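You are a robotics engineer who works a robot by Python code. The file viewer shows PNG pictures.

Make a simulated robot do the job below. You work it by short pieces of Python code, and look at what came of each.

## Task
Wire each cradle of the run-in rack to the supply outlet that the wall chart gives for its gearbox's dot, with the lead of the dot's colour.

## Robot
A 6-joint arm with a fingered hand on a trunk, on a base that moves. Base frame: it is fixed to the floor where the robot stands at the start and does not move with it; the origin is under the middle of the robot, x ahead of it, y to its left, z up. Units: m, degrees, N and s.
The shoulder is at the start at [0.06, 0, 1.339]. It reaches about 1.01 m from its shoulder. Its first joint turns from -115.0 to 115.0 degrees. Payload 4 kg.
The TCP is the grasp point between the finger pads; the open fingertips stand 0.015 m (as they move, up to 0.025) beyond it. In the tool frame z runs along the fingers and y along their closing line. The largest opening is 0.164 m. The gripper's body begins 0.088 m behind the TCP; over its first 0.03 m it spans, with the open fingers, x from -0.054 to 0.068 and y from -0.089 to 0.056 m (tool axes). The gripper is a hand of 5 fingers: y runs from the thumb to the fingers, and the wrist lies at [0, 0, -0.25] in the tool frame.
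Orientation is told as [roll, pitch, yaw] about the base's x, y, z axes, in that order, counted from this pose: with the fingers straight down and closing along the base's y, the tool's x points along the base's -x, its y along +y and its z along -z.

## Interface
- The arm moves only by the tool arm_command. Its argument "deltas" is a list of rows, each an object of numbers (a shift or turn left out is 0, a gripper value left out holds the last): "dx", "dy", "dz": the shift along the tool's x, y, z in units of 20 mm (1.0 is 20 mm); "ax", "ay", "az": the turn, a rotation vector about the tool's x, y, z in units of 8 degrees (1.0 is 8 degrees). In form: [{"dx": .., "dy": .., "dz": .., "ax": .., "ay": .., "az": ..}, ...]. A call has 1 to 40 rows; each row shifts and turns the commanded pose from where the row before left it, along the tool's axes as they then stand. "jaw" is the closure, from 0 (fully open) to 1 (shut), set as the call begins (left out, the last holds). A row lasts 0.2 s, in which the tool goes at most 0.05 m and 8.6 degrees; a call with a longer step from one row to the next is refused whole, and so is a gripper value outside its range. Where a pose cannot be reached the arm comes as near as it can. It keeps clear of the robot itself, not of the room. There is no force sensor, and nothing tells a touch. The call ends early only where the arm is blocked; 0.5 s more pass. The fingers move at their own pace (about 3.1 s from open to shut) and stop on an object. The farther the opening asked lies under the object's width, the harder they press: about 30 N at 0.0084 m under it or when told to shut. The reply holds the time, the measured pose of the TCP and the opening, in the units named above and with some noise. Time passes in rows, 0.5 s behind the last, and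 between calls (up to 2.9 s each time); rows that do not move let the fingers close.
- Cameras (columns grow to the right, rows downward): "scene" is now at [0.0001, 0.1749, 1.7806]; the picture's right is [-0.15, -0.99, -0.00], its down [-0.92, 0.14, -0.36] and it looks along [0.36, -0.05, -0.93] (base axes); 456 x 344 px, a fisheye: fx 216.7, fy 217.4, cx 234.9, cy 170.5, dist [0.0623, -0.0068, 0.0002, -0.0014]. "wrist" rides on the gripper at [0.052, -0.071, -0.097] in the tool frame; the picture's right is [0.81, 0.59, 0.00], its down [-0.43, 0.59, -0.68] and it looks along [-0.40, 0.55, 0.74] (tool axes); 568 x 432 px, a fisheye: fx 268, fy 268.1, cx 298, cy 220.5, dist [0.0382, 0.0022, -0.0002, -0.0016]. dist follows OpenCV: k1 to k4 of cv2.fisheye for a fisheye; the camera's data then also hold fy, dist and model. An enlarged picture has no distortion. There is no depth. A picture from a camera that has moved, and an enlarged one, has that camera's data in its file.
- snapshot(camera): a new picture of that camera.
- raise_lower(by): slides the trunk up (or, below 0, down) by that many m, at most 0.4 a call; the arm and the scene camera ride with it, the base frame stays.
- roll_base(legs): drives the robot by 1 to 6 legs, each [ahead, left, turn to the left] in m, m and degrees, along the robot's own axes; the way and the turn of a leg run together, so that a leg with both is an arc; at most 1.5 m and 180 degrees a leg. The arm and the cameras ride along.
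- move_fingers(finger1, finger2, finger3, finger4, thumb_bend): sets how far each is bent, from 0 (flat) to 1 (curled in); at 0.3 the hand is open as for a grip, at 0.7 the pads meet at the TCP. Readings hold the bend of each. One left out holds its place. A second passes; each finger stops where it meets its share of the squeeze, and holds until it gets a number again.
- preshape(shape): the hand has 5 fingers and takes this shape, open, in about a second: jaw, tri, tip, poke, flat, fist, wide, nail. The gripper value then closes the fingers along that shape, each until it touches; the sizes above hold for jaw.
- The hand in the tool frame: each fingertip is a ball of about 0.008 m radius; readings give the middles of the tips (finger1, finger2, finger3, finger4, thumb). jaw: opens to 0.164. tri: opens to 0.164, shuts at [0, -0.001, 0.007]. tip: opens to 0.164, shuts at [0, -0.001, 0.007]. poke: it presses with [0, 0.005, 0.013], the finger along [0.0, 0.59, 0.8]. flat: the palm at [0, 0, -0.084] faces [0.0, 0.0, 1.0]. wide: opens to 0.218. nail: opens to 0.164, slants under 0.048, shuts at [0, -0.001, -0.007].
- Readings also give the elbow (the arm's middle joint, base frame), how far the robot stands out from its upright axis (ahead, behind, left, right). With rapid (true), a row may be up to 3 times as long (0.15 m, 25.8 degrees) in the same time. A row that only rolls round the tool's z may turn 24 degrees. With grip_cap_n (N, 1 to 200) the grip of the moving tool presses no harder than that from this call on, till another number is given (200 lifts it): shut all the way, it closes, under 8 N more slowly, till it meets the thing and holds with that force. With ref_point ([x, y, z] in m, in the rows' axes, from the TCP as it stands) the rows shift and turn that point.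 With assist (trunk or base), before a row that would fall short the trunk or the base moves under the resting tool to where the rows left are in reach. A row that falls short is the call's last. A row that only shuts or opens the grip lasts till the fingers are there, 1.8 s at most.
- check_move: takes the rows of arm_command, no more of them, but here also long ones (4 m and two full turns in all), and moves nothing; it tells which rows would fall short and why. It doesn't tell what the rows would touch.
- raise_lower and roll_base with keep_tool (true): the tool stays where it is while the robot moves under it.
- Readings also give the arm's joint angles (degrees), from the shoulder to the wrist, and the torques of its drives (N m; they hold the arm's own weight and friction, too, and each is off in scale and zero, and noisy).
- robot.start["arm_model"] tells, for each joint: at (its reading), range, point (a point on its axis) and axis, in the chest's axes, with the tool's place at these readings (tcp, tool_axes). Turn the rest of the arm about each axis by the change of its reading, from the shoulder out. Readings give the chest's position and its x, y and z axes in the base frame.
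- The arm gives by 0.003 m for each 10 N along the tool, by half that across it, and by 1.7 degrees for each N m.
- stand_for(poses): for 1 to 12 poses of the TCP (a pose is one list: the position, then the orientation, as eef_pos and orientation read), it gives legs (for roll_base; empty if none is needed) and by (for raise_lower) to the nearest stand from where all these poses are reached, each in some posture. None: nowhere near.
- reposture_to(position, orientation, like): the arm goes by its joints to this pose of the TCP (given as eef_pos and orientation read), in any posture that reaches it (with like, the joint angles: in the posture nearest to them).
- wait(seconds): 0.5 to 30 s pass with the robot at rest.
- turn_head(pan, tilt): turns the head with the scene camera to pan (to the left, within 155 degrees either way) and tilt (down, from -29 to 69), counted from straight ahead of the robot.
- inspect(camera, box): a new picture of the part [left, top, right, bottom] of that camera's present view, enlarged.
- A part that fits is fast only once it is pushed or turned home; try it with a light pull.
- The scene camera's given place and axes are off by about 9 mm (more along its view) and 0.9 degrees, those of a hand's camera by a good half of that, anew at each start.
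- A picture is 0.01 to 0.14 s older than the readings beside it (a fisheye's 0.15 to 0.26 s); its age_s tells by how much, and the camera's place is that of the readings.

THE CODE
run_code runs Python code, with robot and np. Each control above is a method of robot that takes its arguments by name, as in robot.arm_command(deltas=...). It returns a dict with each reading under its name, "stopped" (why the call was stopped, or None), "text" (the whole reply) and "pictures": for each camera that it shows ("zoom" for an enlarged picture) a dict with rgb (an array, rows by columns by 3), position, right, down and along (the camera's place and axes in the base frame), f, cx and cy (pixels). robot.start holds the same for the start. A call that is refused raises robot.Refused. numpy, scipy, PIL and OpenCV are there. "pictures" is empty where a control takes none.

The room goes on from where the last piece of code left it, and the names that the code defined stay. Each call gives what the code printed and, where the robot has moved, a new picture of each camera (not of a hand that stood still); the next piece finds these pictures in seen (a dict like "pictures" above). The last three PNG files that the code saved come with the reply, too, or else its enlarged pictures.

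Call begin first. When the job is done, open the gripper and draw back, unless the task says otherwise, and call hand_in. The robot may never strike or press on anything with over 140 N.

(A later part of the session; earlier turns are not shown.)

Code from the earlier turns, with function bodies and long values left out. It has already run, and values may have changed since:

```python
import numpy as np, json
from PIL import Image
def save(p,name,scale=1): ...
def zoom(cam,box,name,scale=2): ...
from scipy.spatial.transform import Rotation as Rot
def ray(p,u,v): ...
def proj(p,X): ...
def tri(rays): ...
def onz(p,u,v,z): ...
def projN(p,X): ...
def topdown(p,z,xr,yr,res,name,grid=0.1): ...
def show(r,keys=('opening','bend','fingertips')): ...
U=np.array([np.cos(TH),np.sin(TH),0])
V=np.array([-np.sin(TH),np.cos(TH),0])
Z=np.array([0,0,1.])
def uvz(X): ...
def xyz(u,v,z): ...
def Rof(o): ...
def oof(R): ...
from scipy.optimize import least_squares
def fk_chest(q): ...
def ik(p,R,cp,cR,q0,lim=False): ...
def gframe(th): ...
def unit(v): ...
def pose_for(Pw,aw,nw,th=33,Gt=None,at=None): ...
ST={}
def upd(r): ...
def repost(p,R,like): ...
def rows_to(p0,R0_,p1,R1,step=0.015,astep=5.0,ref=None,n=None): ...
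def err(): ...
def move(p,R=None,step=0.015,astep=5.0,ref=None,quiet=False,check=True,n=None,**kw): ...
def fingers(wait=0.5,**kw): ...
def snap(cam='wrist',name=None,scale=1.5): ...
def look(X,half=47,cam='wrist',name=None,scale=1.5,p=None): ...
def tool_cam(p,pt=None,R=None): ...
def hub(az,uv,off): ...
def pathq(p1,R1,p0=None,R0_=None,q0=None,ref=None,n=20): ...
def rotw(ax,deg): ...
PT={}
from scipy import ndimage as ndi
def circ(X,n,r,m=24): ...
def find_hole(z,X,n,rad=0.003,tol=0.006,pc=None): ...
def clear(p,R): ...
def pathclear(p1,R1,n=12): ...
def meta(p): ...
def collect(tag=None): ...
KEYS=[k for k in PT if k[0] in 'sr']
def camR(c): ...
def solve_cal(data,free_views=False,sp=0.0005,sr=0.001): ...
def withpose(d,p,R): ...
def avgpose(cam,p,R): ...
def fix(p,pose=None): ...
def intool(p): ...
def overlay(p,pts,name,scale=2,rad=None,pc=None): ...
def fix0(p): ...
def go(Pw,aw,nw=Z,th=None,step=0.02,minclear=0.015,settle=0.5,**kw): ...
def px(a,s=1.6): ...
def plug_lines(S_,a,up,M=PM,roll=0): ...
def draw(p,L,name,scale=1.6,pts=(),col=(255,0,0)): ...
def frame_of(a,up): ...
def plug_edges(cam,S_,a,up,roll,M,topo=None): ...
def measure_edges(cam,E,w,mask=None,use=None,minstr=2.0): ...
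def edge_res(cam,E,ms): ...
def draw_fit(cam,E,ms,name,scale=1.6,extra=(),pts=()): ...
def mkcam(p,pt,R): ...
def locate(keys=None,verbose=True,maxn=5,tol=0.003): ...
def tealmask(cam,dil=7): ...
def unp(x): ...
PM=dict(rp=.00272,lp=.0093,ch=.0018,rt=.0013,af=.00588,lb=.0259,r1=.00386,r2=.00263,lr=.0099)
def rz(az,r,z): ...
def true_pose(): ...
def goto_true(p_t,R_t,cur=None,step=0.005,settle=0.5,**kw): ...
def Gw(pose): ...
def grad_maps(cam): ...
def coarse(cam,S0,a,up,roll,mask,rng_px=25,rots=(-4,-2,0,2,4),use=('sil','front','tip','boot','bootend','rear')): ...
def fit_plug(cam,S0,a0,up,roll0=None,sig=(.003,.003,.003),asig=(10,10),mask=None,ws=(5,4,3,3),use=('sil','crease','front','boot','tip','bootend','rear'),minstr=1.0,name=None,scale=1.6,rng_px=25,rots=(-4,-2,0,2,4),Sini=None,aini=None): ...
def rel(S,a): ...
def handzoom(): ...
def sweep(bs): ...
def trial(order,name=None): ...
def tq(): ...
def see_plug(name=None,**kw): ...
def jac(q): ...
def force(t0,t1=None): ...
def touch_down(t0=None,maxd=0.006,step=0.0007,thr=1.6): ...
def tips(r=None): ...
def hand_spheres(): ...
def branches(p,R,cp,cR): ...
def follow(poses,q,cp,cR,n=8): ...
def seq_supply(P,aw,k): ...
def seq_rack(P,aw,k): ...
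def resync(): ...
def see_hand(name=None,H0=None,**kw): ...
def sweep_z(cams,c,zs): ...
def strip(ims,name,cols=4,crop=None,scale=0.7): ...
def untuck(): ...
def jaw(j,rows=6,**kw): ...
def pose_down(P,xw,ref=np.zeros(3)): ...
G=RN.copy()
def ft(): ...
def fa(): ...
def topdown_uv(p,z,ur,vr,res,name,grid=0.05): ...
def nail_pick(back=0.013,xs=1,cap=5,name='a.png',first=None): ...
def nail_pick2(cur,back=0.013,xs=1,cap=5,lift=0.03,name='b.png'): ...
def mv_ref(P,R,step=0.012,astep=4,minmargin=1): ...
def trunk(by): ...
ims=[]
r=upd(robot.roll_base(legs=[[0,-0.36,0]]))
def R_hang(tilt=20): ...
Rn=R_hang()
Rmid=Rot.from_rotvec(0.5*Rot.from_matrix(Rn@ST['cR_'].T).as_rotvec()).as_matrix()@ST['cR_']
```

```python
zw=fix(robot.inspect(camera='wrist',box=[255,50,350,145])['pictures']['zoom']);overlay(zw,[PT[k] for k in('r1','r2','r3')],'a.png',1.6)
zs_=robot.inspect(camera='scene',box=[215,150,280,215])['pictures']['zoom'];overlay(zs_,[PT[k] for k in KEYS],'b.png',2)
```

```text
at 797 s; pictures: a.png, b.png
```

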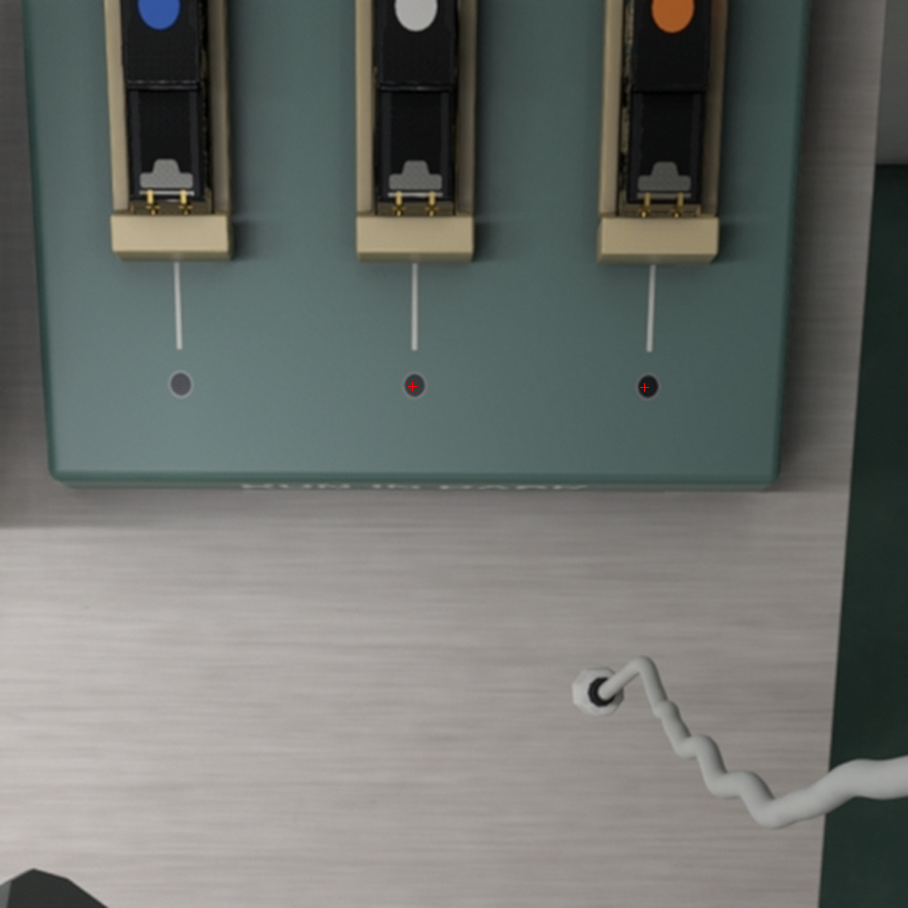

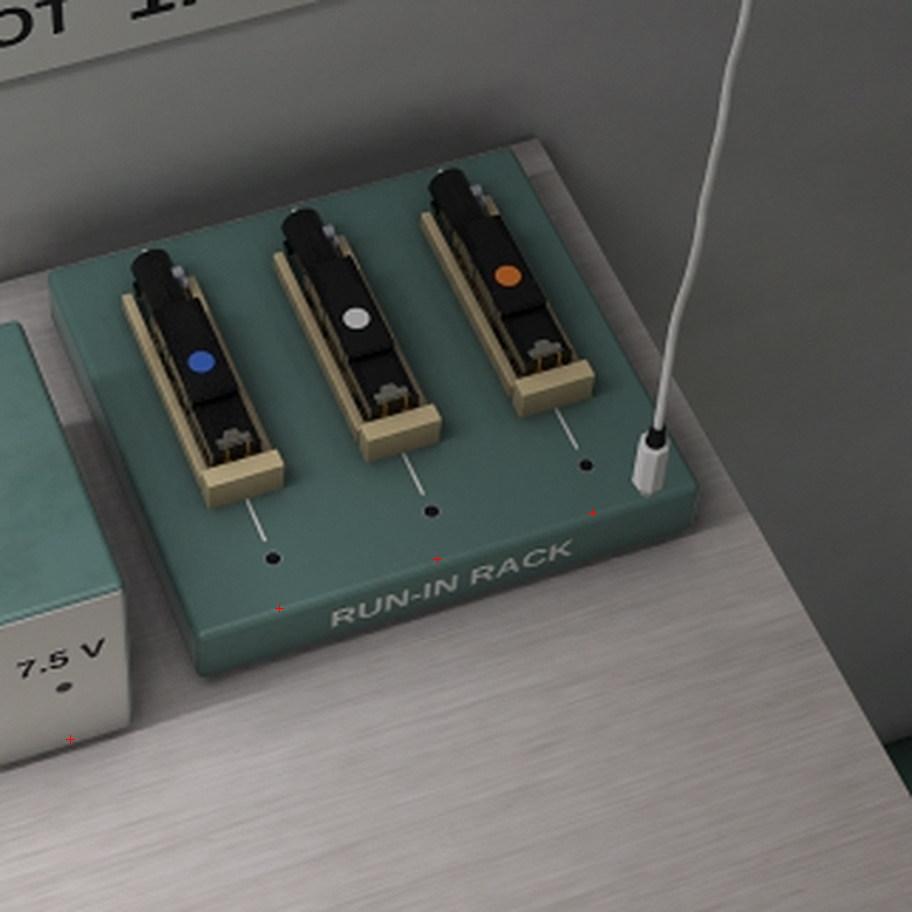

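```python
def rotfix(cam,obs):
    """turn the camera a little so that known points fall on their pixels"""
    A=np.array([ray(cam,*q)[1] for X,q in obs]);B=np.array([unit(X-cam['position']) for X,q in obs])
    f=lambda r:np.r_[((Rot.from_rotvec(r).apply(A)-B)*3000).ravel(),r/0.02]
    s=least_squares(f,np.zeros(3));Rr=Rot.from_rotvec(s.x).as_matrix();q=dict(cam)
    for k in('right','down','along'): q[k]=Rr@cam[k]
    q['fitres']=np.abs(s.fun[:-3]).max()/3000*cam['f'];return q
def auto_rotfix(cam,keys,tol=0.003):
    obs=[]
    for k in keys:
        g=np.asarray(cam['rgb']).astype(float).mean(2);c=proj(cam,PT[k]);sc=cam['f']/np.linalg.norm(PT[k]-cam['position']);W=int((tol+.004)*sc)+2
        x0,y0=int(c[0]-W),int(c[1]-W)
        if x0<0 or y0<0 or x0+2*W>=g.shape[1] or y0+2*W>=g.shape[0]: continue
        s=ndi.gaussian_filter(g[y0:y0+2*W,x0:x0+2*W],0.8);bg=np.median(s);lo=s.min()
        if lo>0.85*bg: continue
        lab,_=ndi.label(s<(bg+lo)/2);m=lab==lab.flat[s.argmin()];w=(bg-s)*m;yy,xx=np.mgrid[:2*W,:2*W]
        obs.append((PT[k],np.array([(w*xx).sum(),(w*yy).sum()])/w.sum()+[x0,y0]))
    return rotfix(cam,obs),len(obs)
cw,n=auto_rotfix(zw,['r1','r2','r3']);print(n,cw['fitres'])
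cs=rotfix(zs_,[(PT['r1'],px((273,558),2)),(PT['r2'],px((431,511),2)),(PT['r3'],px((586,465),2)),(PT['s5'],px((64,687),2))]);print(cs['fitres'])
SC_R=camR(cs)@camR(zs_).T
X,e=tri([ray(cw,*px((598,691))),ray(cs,*px((654,445),2))]);print(uvz(X),e)
tipB=X-(PM['lb']+PM['lp'])*Z;print(uvz(tipB))
d=PT['r2']+0.015*Z-tipB;print(uvz(d))
move(ST['cp_']+d*[1,1,0],step=0.004);move(ST['cp_']+d*[0,0,1],step=0.004);upd(robot.wait(seconds=10))
def dang_views(k='r2',s=1.6):
    pc=fix(snap());zw=fix(look(PT[k],45,p=pc));cw,n=auto_rotfix(zw,[j for j in('r1','r2','r3') if j!=k])
    ps=snap('scene')
    for j in('right','down','along'): ps[j]=SC_R@ps[j]
    zs=look(PT[k]+0.02*Z,27,'scene',p=ps)
    for j in('right','down','along'): zs[j]=SC_R@zs[j]
    cs,m=auto_rotfix(zs,[j for j in('r1','r2','r3') if j!=k]);print('fix',n,cw['fitres'].round(2),m,cs['fitres'].round(2))
    return cw,cs
def crop_show(cam,X,half,name,scale,L=(),pts=()):
    c=proj(cam,X);x0,y0=int(c[0]-half),int(c[1]-half);q=dict(cam);q['rgb']=np.asarray(cam['rgb'])[y0:y0+2*half,x0:x0+2*half];q['cx']=cam['cx']-x0;q['cy']=cam['cy']-y0
    q.pop('_f',None);q.pop('_g',None);draw(q,L,name,scale,pts);return q
cw,cs=dang_views()
qw=crop_show(cw,PT['r2'],50,'a.png',8,plug_lines(PT['r2']+(0.015+PM['lp'])*Z,-Z,U)[:2],[PT['r2']])
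qs=crop_show(cs,PT['r2']+0.025*Z,60,'b.png',7,plug_lines(PT['r2']+(0.015+PM['lp'])*Z,-Z,U),[PT['r2']])
```

```text
3 0.4799301395228006
0.4100335222658274
[ 0.7349 -0.4122  0.9811] [0.0002810332761124764, 0.000281033276112611]
[ 0.7349 -0.4122  0.9459]
[ 0.0893  0.0506 -0.0925]
G [ 0.7889 -0.3062  1.4597] err mm [-0.4  3.1 -0.3] deg [-0.24 -0.26  0.22] q [ 12.5  16.5   0.   92.9   5.6  50.9 128.5]
G [ 0.7881 -0.3073  1.3672] err mm [-1.2  2.  -0.3] deg [-0.24 -0.26  0.22] q [ 12.6  21.5   0.   99.8   7.1  39.  126.4]
fix 1 0.0 2 0.13
at 818 s; pictures: scene, wrist, a.png, b.png
```

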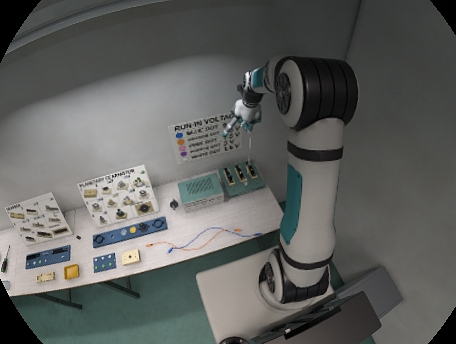

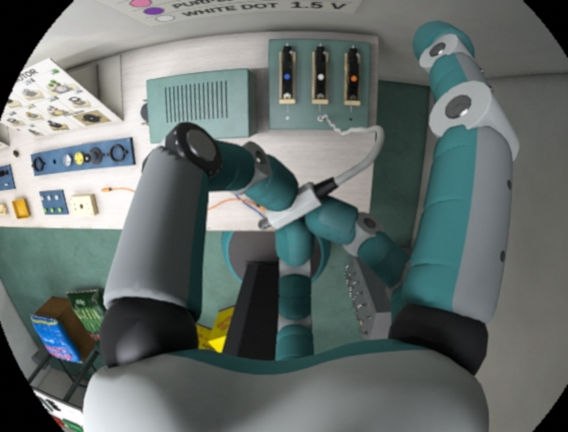

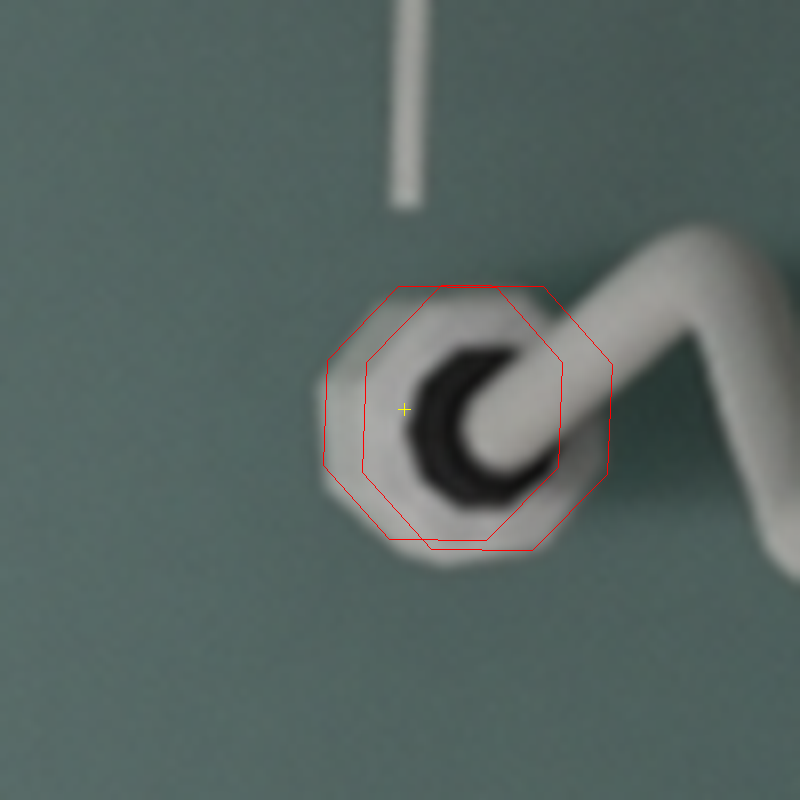

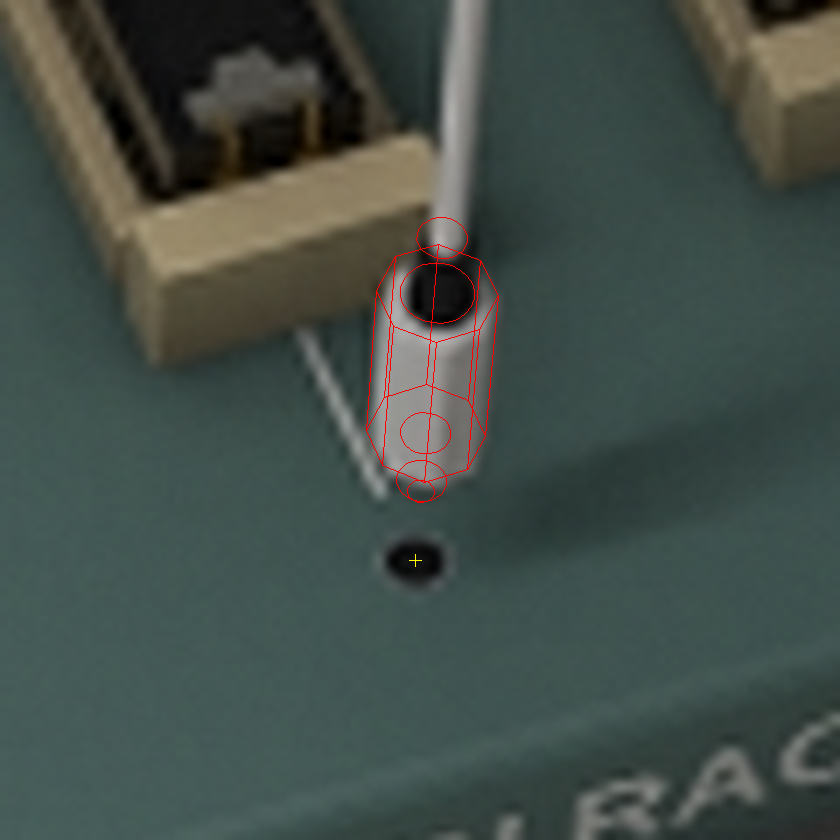

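```python
move(ST['cp_']+xyz(.00075,-.0002,-.012),step=0.001);upd(robot.wait(seconds=8))
def dang_show(k,h):
    cw,cs=dang_views(k)
    qw=crop_show(cw,PT[k],50,'a.png',8,plug_lines(PT[k]+(h+PM['lp'])*Z,-Z,U)[:2],[PT[k]])
    qs=crop_show(cs,PT[k]+0.02*Z,60,'b.png',7,plug_lines(PT[k]+(h+PM['lp'])*Z,-Z,U),[PT[k]]);return qw,qs
qw,qs=dang_show('r2',0.003)
```

```text
G [ 0.7894 -0.3073  1.3554] err mm [-0.5  2.3 -0.1] deg [-0.22 -0.35  0.24] q [ 12.6  22.6   0.  100.    7.3  37.7 126.1]
fix 1 0.0 2 0.16
at 829 s; pictures: scene, wrist, a.png, b.png
```

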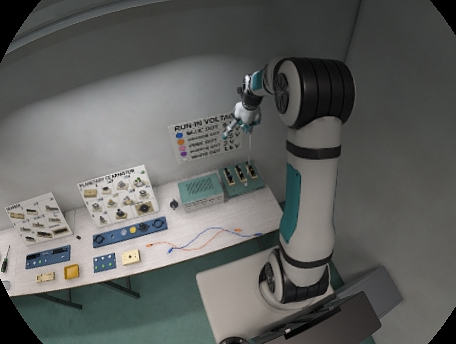

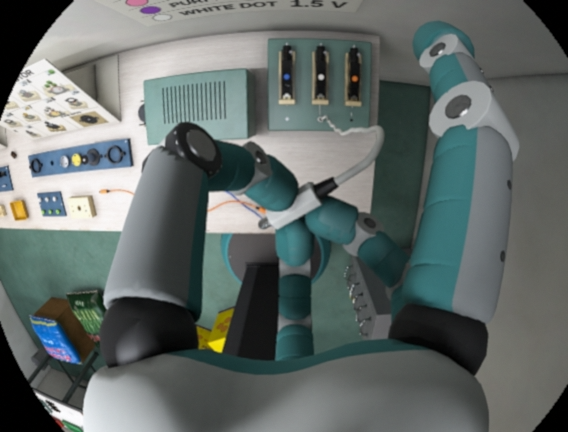

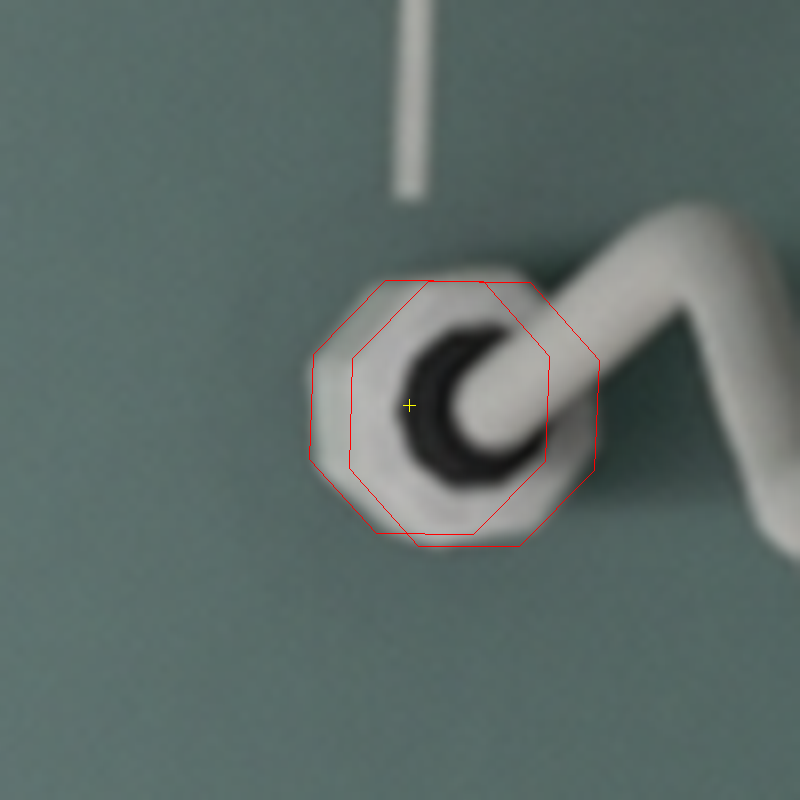

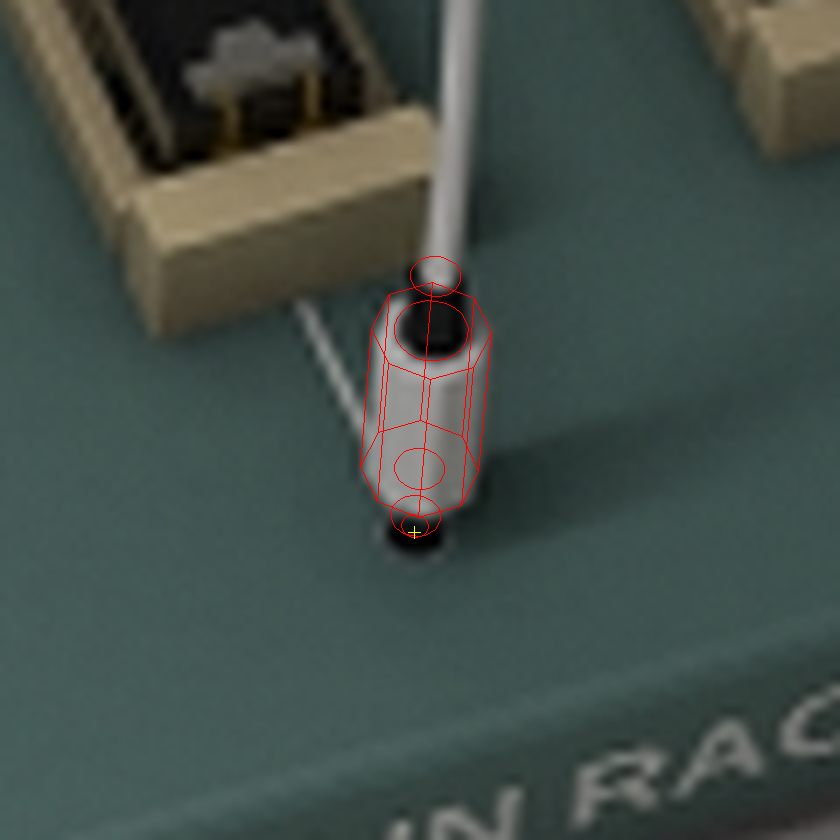

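```python
ims=[];h=0.003
for dz in [.004,.004,.004,.004]:
    move(ST['cp_']+xyz(-.0002 if h==0.003 else 0,0,-dz),step=0.0008,quiet=True);upd(robot.wait(seconds=1.5));h-=dz
    qw,qs=dang_show('r2',max(h,-.0093));ims.append(np.array(Image.open('b.png').resize((560,560))));ims.append(np.array(Image.open('a.png').resize((560,560))))
Image.fromarray(np.vstack([np.hstack(ims[0::2]),np.hstack(ims[1::2])])).resize((1600,800)).save('c.png')
```

```text
fix 1 0.0 2 0.16
fix 1 0.0 2 0.16
fix 1 0.0 2 0.17
fix 1 0.0 2 0.14
at 840 s; pictures: scene, wrist, a.png, b.png, c.png
```

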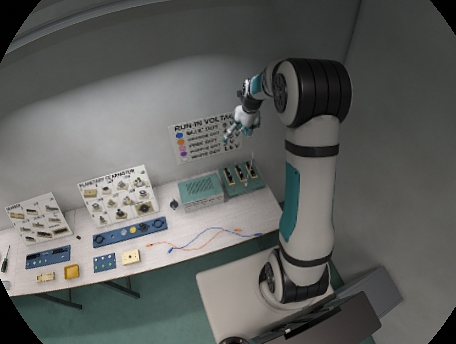

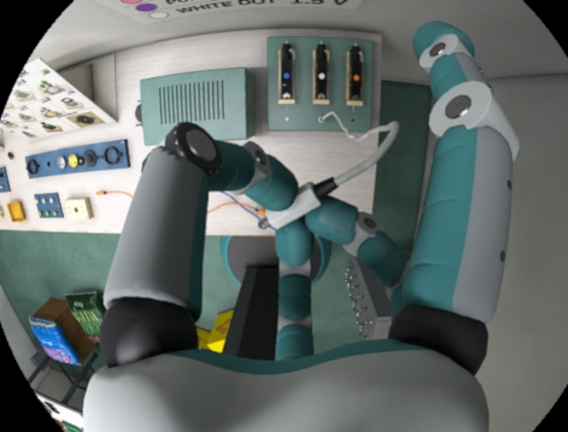

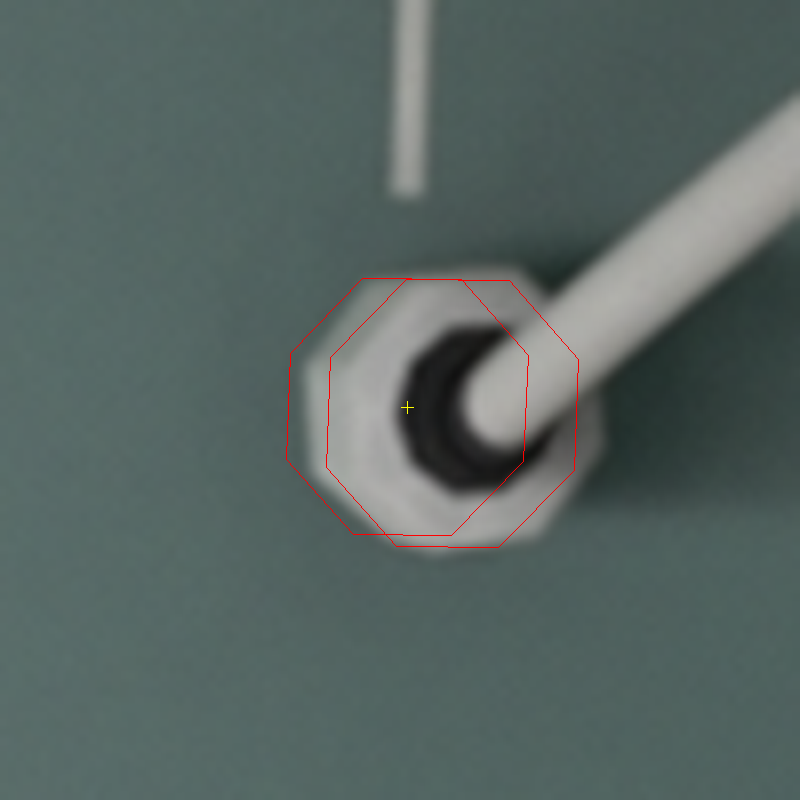

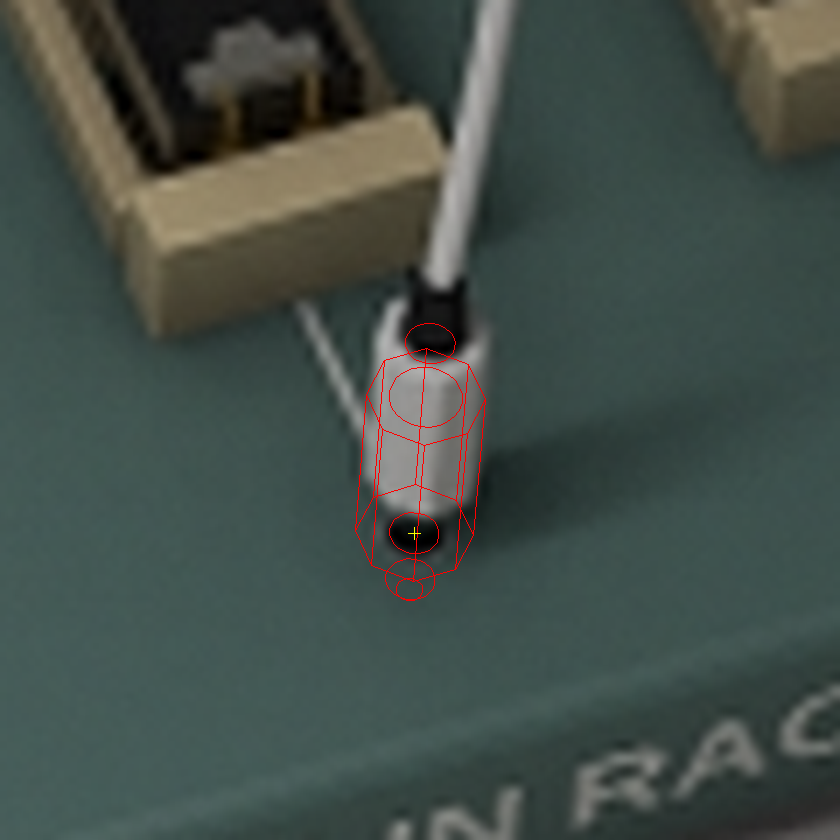

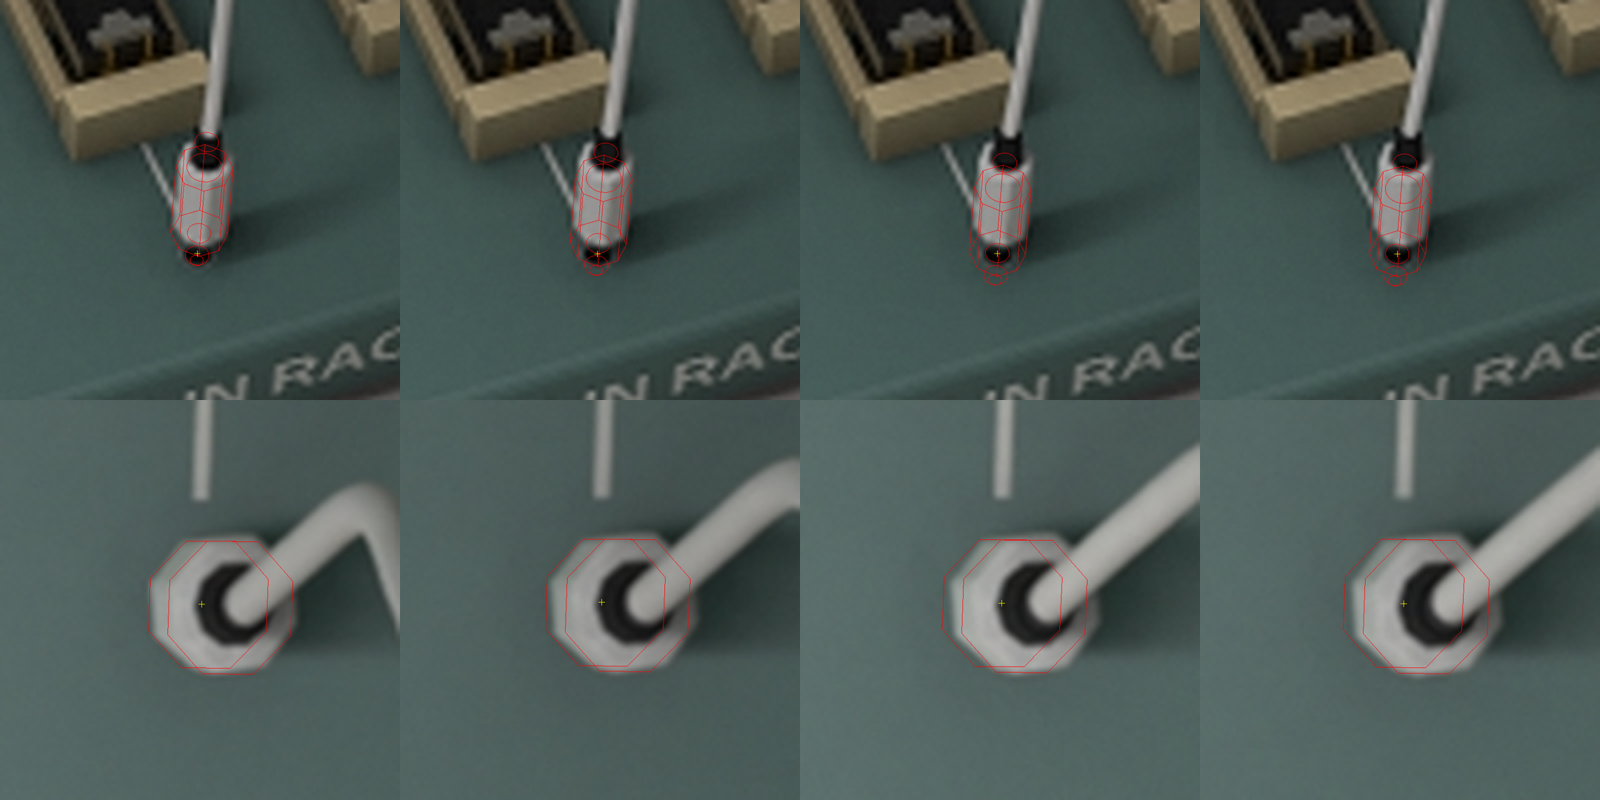

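```python
P_dang=ST['cp_'].copy()
ims=[]
for d in [(-.02,.02,-.01),(-.03,.03,-.02),(-.03,.03,-.03)]:
    move(ST['cp_']+xyz(*d),step=0.003,quiet=True);upd(robot.wait(seconds=1.5))
    qw,qs=dang_show('r2',0.002);ims.append(np.array(Image.open('b.png').resize((560,560))));ims.append(np.array(Image.open('a.png').resize((560,560))))
Image.fromarray(np.vstack([np.hstack(ims[0::2]),np.hstack(ims[1::2])])).resize((1500,1000)).save('c.png')
```

```text
fix 1 0.0 2 0.15
fix 2 0.54 2 0.12
fix 2 0.45 2 0.14
at 855 s; pictures: scene, wrist, a.png, b.png, c.png
```

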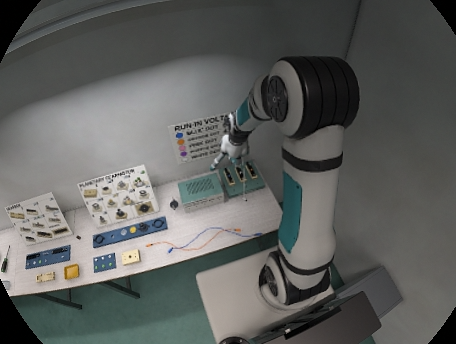

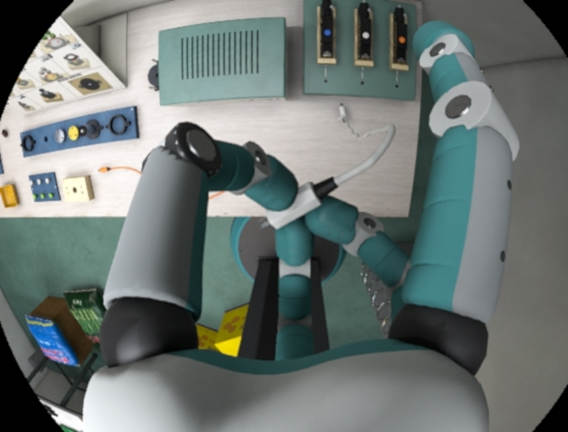

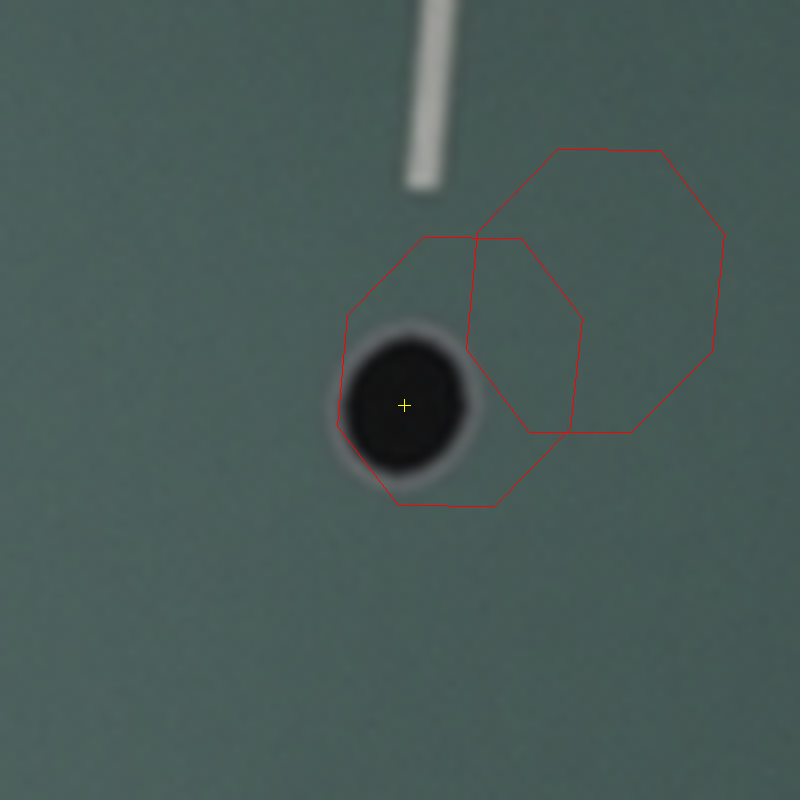

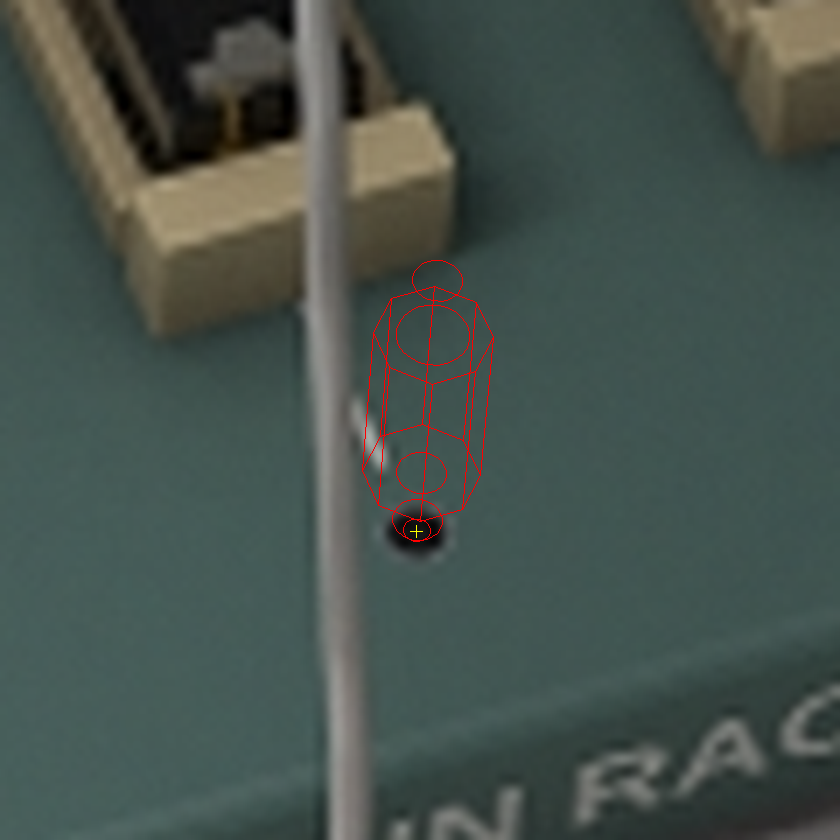

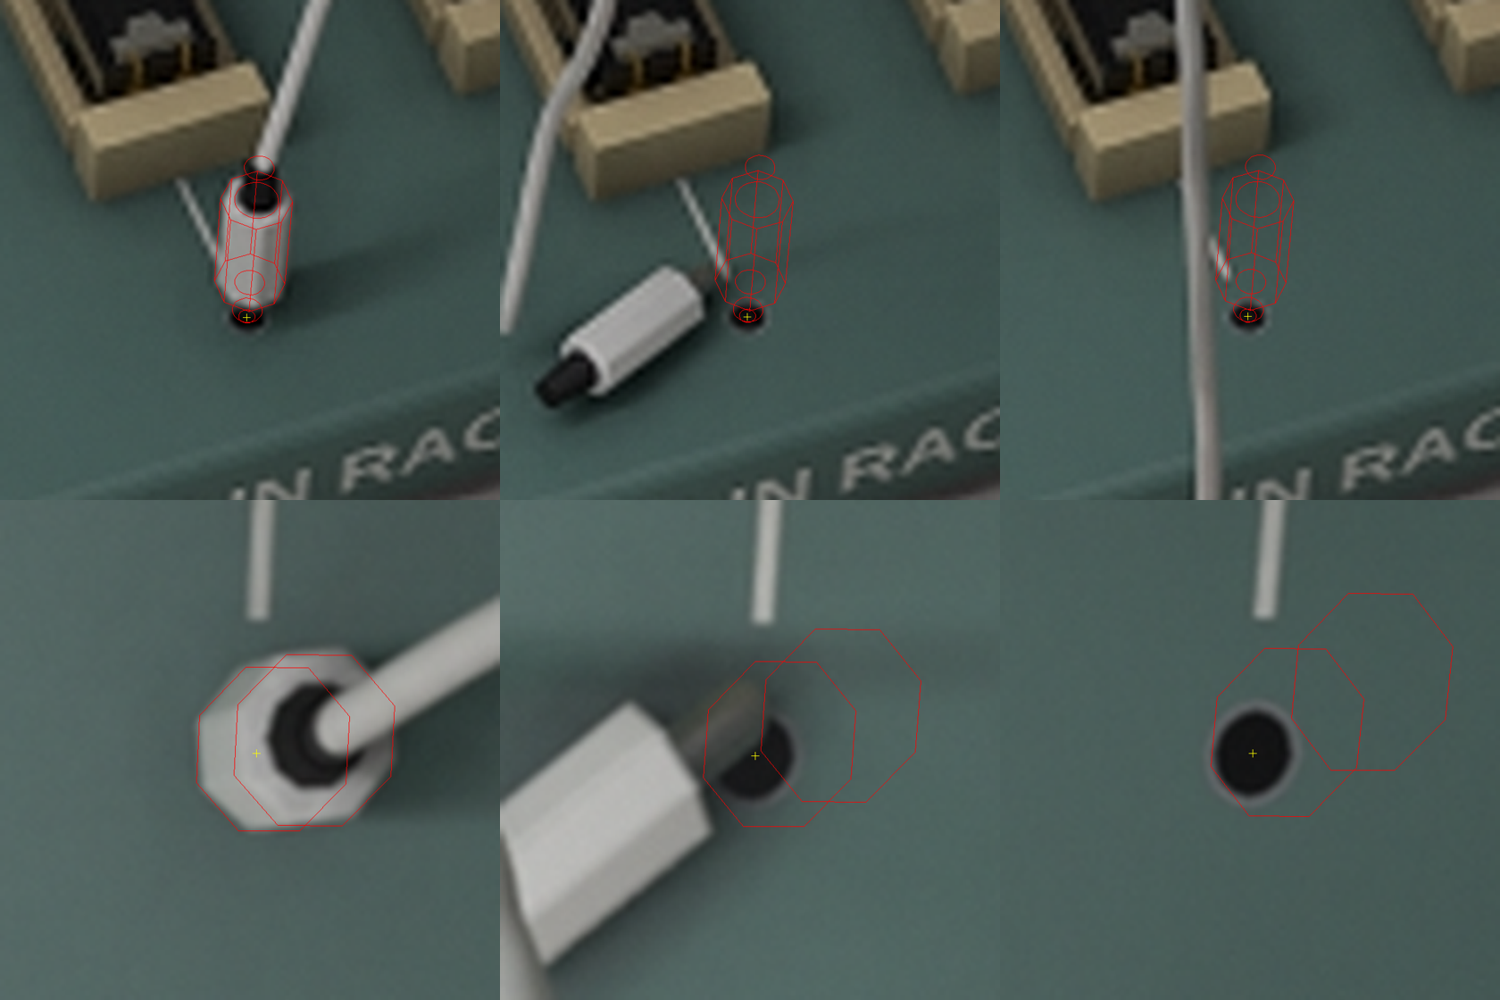

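```python
move(ST['cp_']+0.115*Z-0.01*U,step=0.006)
move(P_dang+xyz(-.011,-.055,0.035),step=0.005);upd(robot.wait(seconds=8))
move(ST['cp_']-0.019*Z,step=0.002);upd(robot.wait(seconds=1))
ims=[]
def rack_view():
    pc=fix(snap());return fix(look(xyz(.81,-.38,.84),55,p=pc))
ims.append(rack_view())
for d in [(0,.03,-.008),(0,.04,-.02),(0,.04,-.03)]:
    move(ST['cp_']+xyz(*d),step=0.003,quiet=True);upd(robot.wait(seconds=1.5));ims.append(rack_view())
strip(ims,'a.png',cols=2,scale=1.0)
```

```text
G [ 0.6983 -0.2278  1.3971] err mm [-1.5  1.7  2.6] deg [-0.22 -0.35  0.24] q [  4.9   4.9   0.  117.3   2.9  37.5 136.9]
G [ 0.7785 -0.3648  1.3778] err mm [-0.3 -0.2  3.3] deg [-0.03 -0.3   0.34] q [ 18.8  21.8   0.   97.9   9.9  41.4 118.6]
G [ 0.777  -0.3652  1.358 ] err mm [-1.8 -0.7  2.5] deg [-0.15 -0.23  0.42] q [ 18.9  22.9   0.   99.1  10.4  39.1 117.9]
at 895 s; pictures: scene, wrist, a.png
```

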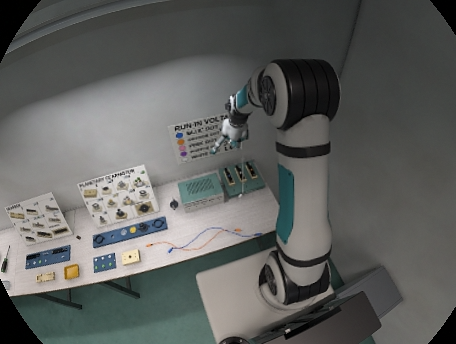

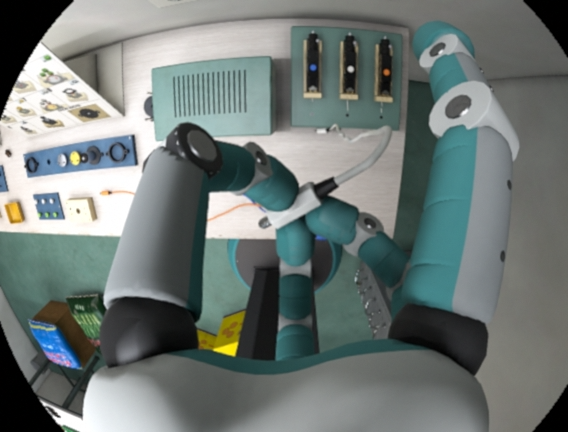

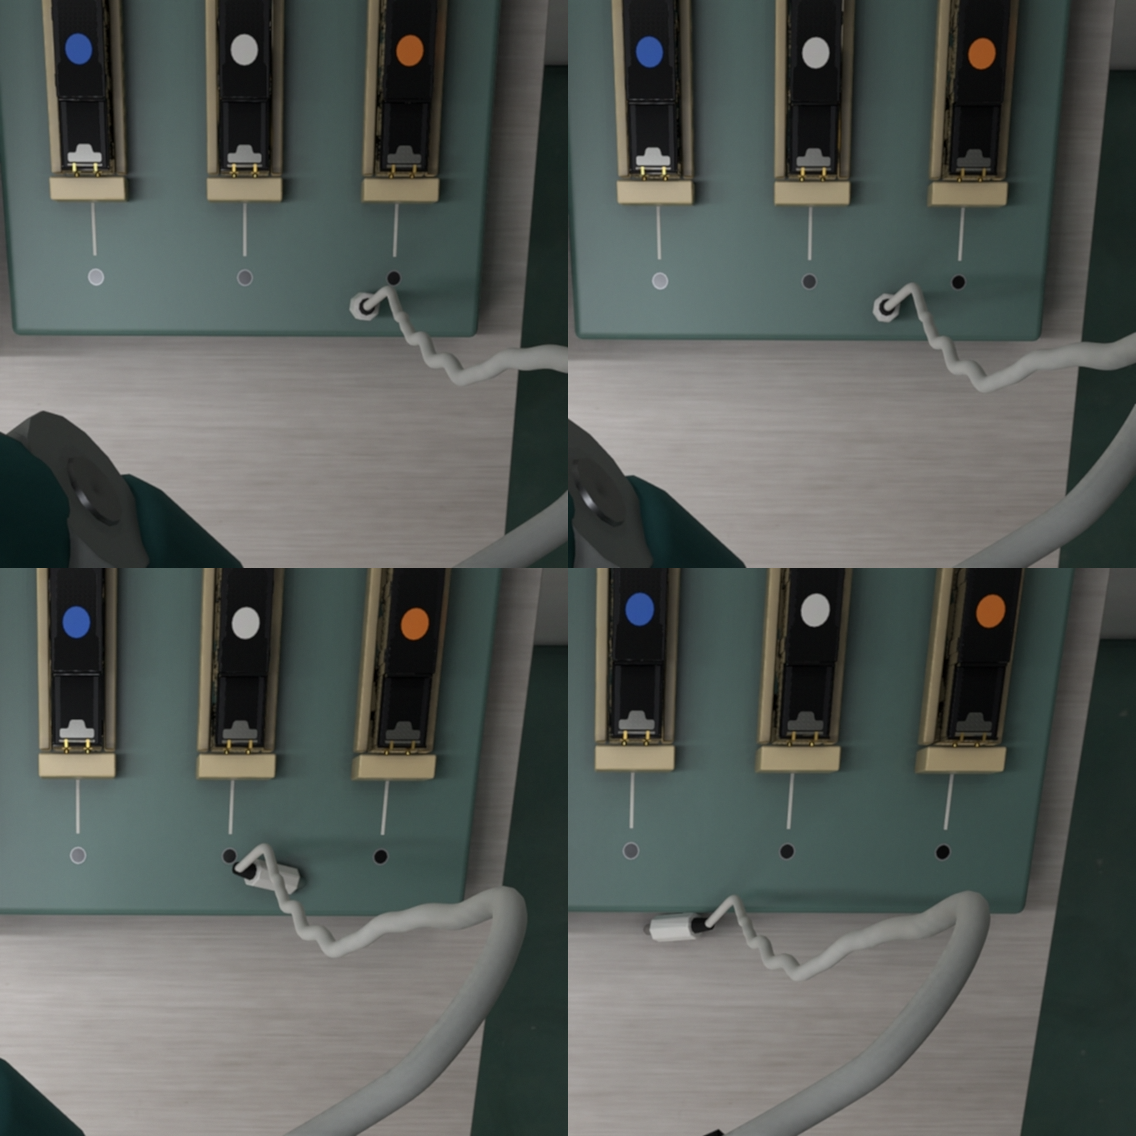

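```python
def Rdown(az): return pose_down(0*Z,rotw(Z,az)@U)[1]
mv_ref(xyz(.68,-.28,1.33),Rdown(0),step=0.006,astep=4)
mv_ref(xyz(.69,-.29,1.33),Rdown(90),step=0.006,astep=6)
mv_ref(xyz(.73,-.33,1.33),Rdown(178),step=0.006,astep=6);upd(robot.wait(seconds=3))
mv_ref(xyz(.72,-.27,1.25),Rdown(178),step=0.005)
mv_ref(xyz(.70,-.12,1.12),Rdown(180),step=0.006)
upd(robot.wait(seconds=1));_=look(xyz(.68,-.15,.85),70,'scene','a.png',2)
```

```text
G [ 0.6792 -0.279   1.331 ] err mm [-0.8  1.   1. ] deg [-0.42 -0.28 -0.1 ] q [ 10.   19.    0.  106.9  -0.3  53.7  80.2]
G [ 0.6893 -0.2895  1.3299] err mm [-0.7  0.4 -0.1] deg [-0.32  0.01  0.1 ] q [ 10.7  21.    0.  104.   -0.2  54.9 -10.6]
G [ 0.7285 -0.3294  1.3308] err mm [-1.5  0.5  0.8] deg [-0.24  0.2   0.2 ] q [  13.7   27.5    0.    94.1   -0.3   58.3 -101.7]
G [ 0.719  -0.2701  1.251 ] err mm [-1.1 -0.1  1. ] deg [-0.11  0.26  0.1 ] q [  7.9  31.4   0.  101.2  -0.4  47.4 -95.7]
G [ 0.7004 -0.1197  1.1201] err mm [0.4 0.2 0.1] deg [-0.28  0.1   0.2 ] q [ -8.3  43.8   0.  103.8  -0.6  32.2 -81.3]
at 923 s; pictures: scene, wrist, a.png
```

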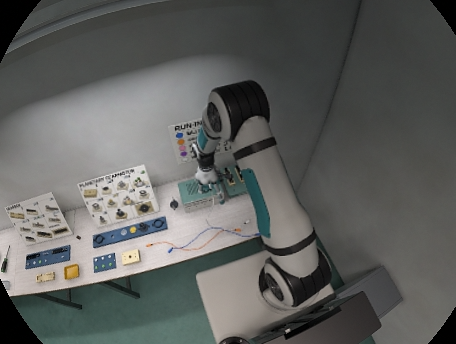

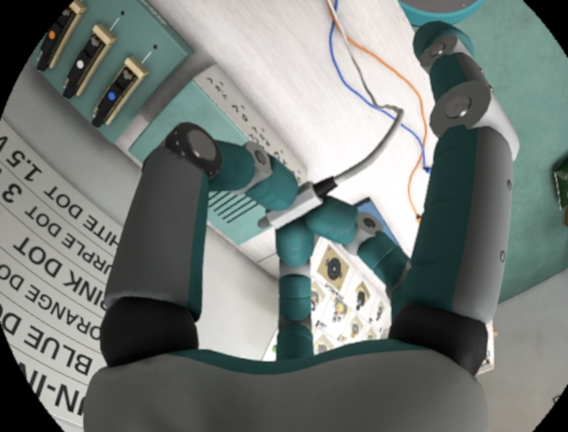

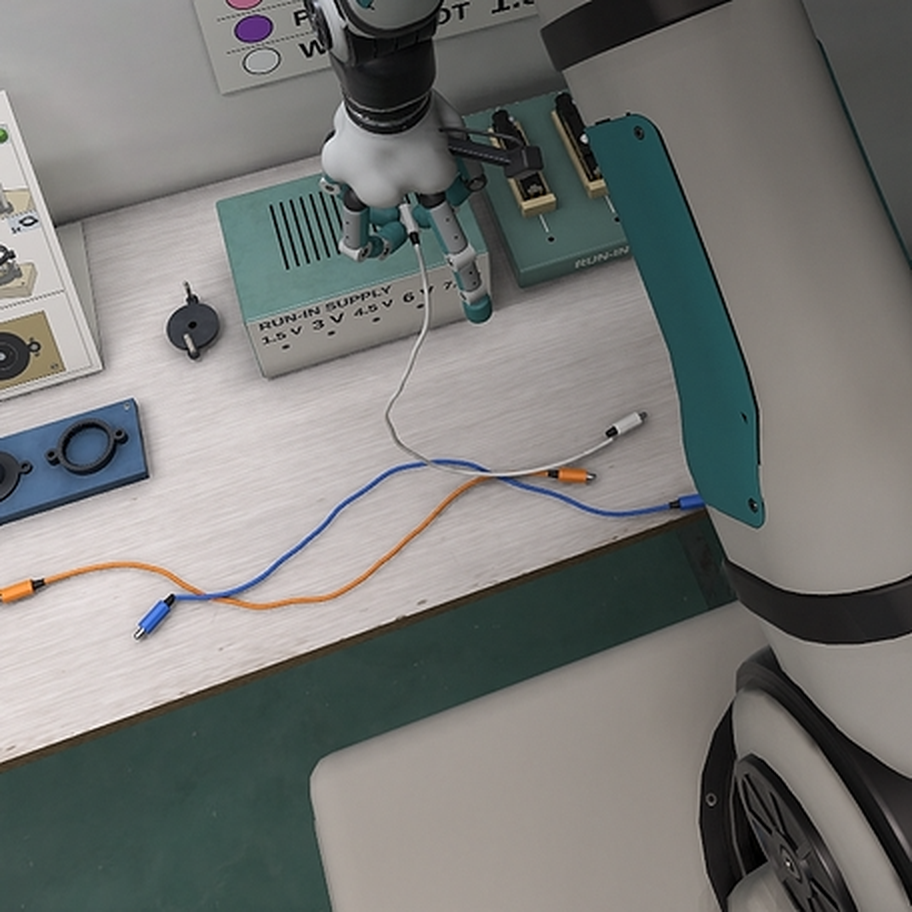

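```python
mv_ref(xyz(.72,.0,1.02),Rdown(180),step=0.008)
r=upd(robot.raise_lower(by=-0.22,keep_tool=True));print(err())
r=upd(robot.roll_base(legs=[[0,0.36,0]],keep_tool=True));print(r['robot x, y, heading'],uvz(ST['cp']),err(),ST['q']);upd(robot.wait(seconds=1));resync()
mv_ref(xyz(.72,.10,.93),Rdown(180),step=0.008);upd(robot.wait(seconds=1))
v1=fix(snap());z1=fix(look(xyz(.745,.17,.815),60,p=v1,name='a.png',scale=1.6))
mv_ref(xyz(.76,.06,.95),Rdown(180),step=0.008) if False else None
_=look(xyz(.76,.15,.81),35,'scene','b.png',2)
```

```text
G [ 0.7205 -0.001   1.0206] err mm [ 0.5 -1.   0.6] deg [-0.35 -0.09  0.3 ] q [-19.9  61.6   0.   87.4  -0.6  30.9 -69.7]
(array([-0.8523, -2.059 ,  1.9   ]), array([-0.3495, -0.0887,  0.2995]))
[0.1666, 0.1088, -20.0] [0.1243 0.1585 1.2391] (array([ -5.4523, -15.259 ,   1.2   ]), array([-0.4103,  0.041 , -0.3003])) [  17.1   35.1    0.    96.7   -0.3   47.9 -107. ]
G [0.7212 0.1024 0.9292] err mm [ 1.3  2.4 -0.8] deg [ 0.03 -0.22 -0.3 ] q [  5.3  42.2   0.  101.1   0.2  36.5 -95.6]
at 947 s; pictures: scene, wrist, a.png, b.png
```

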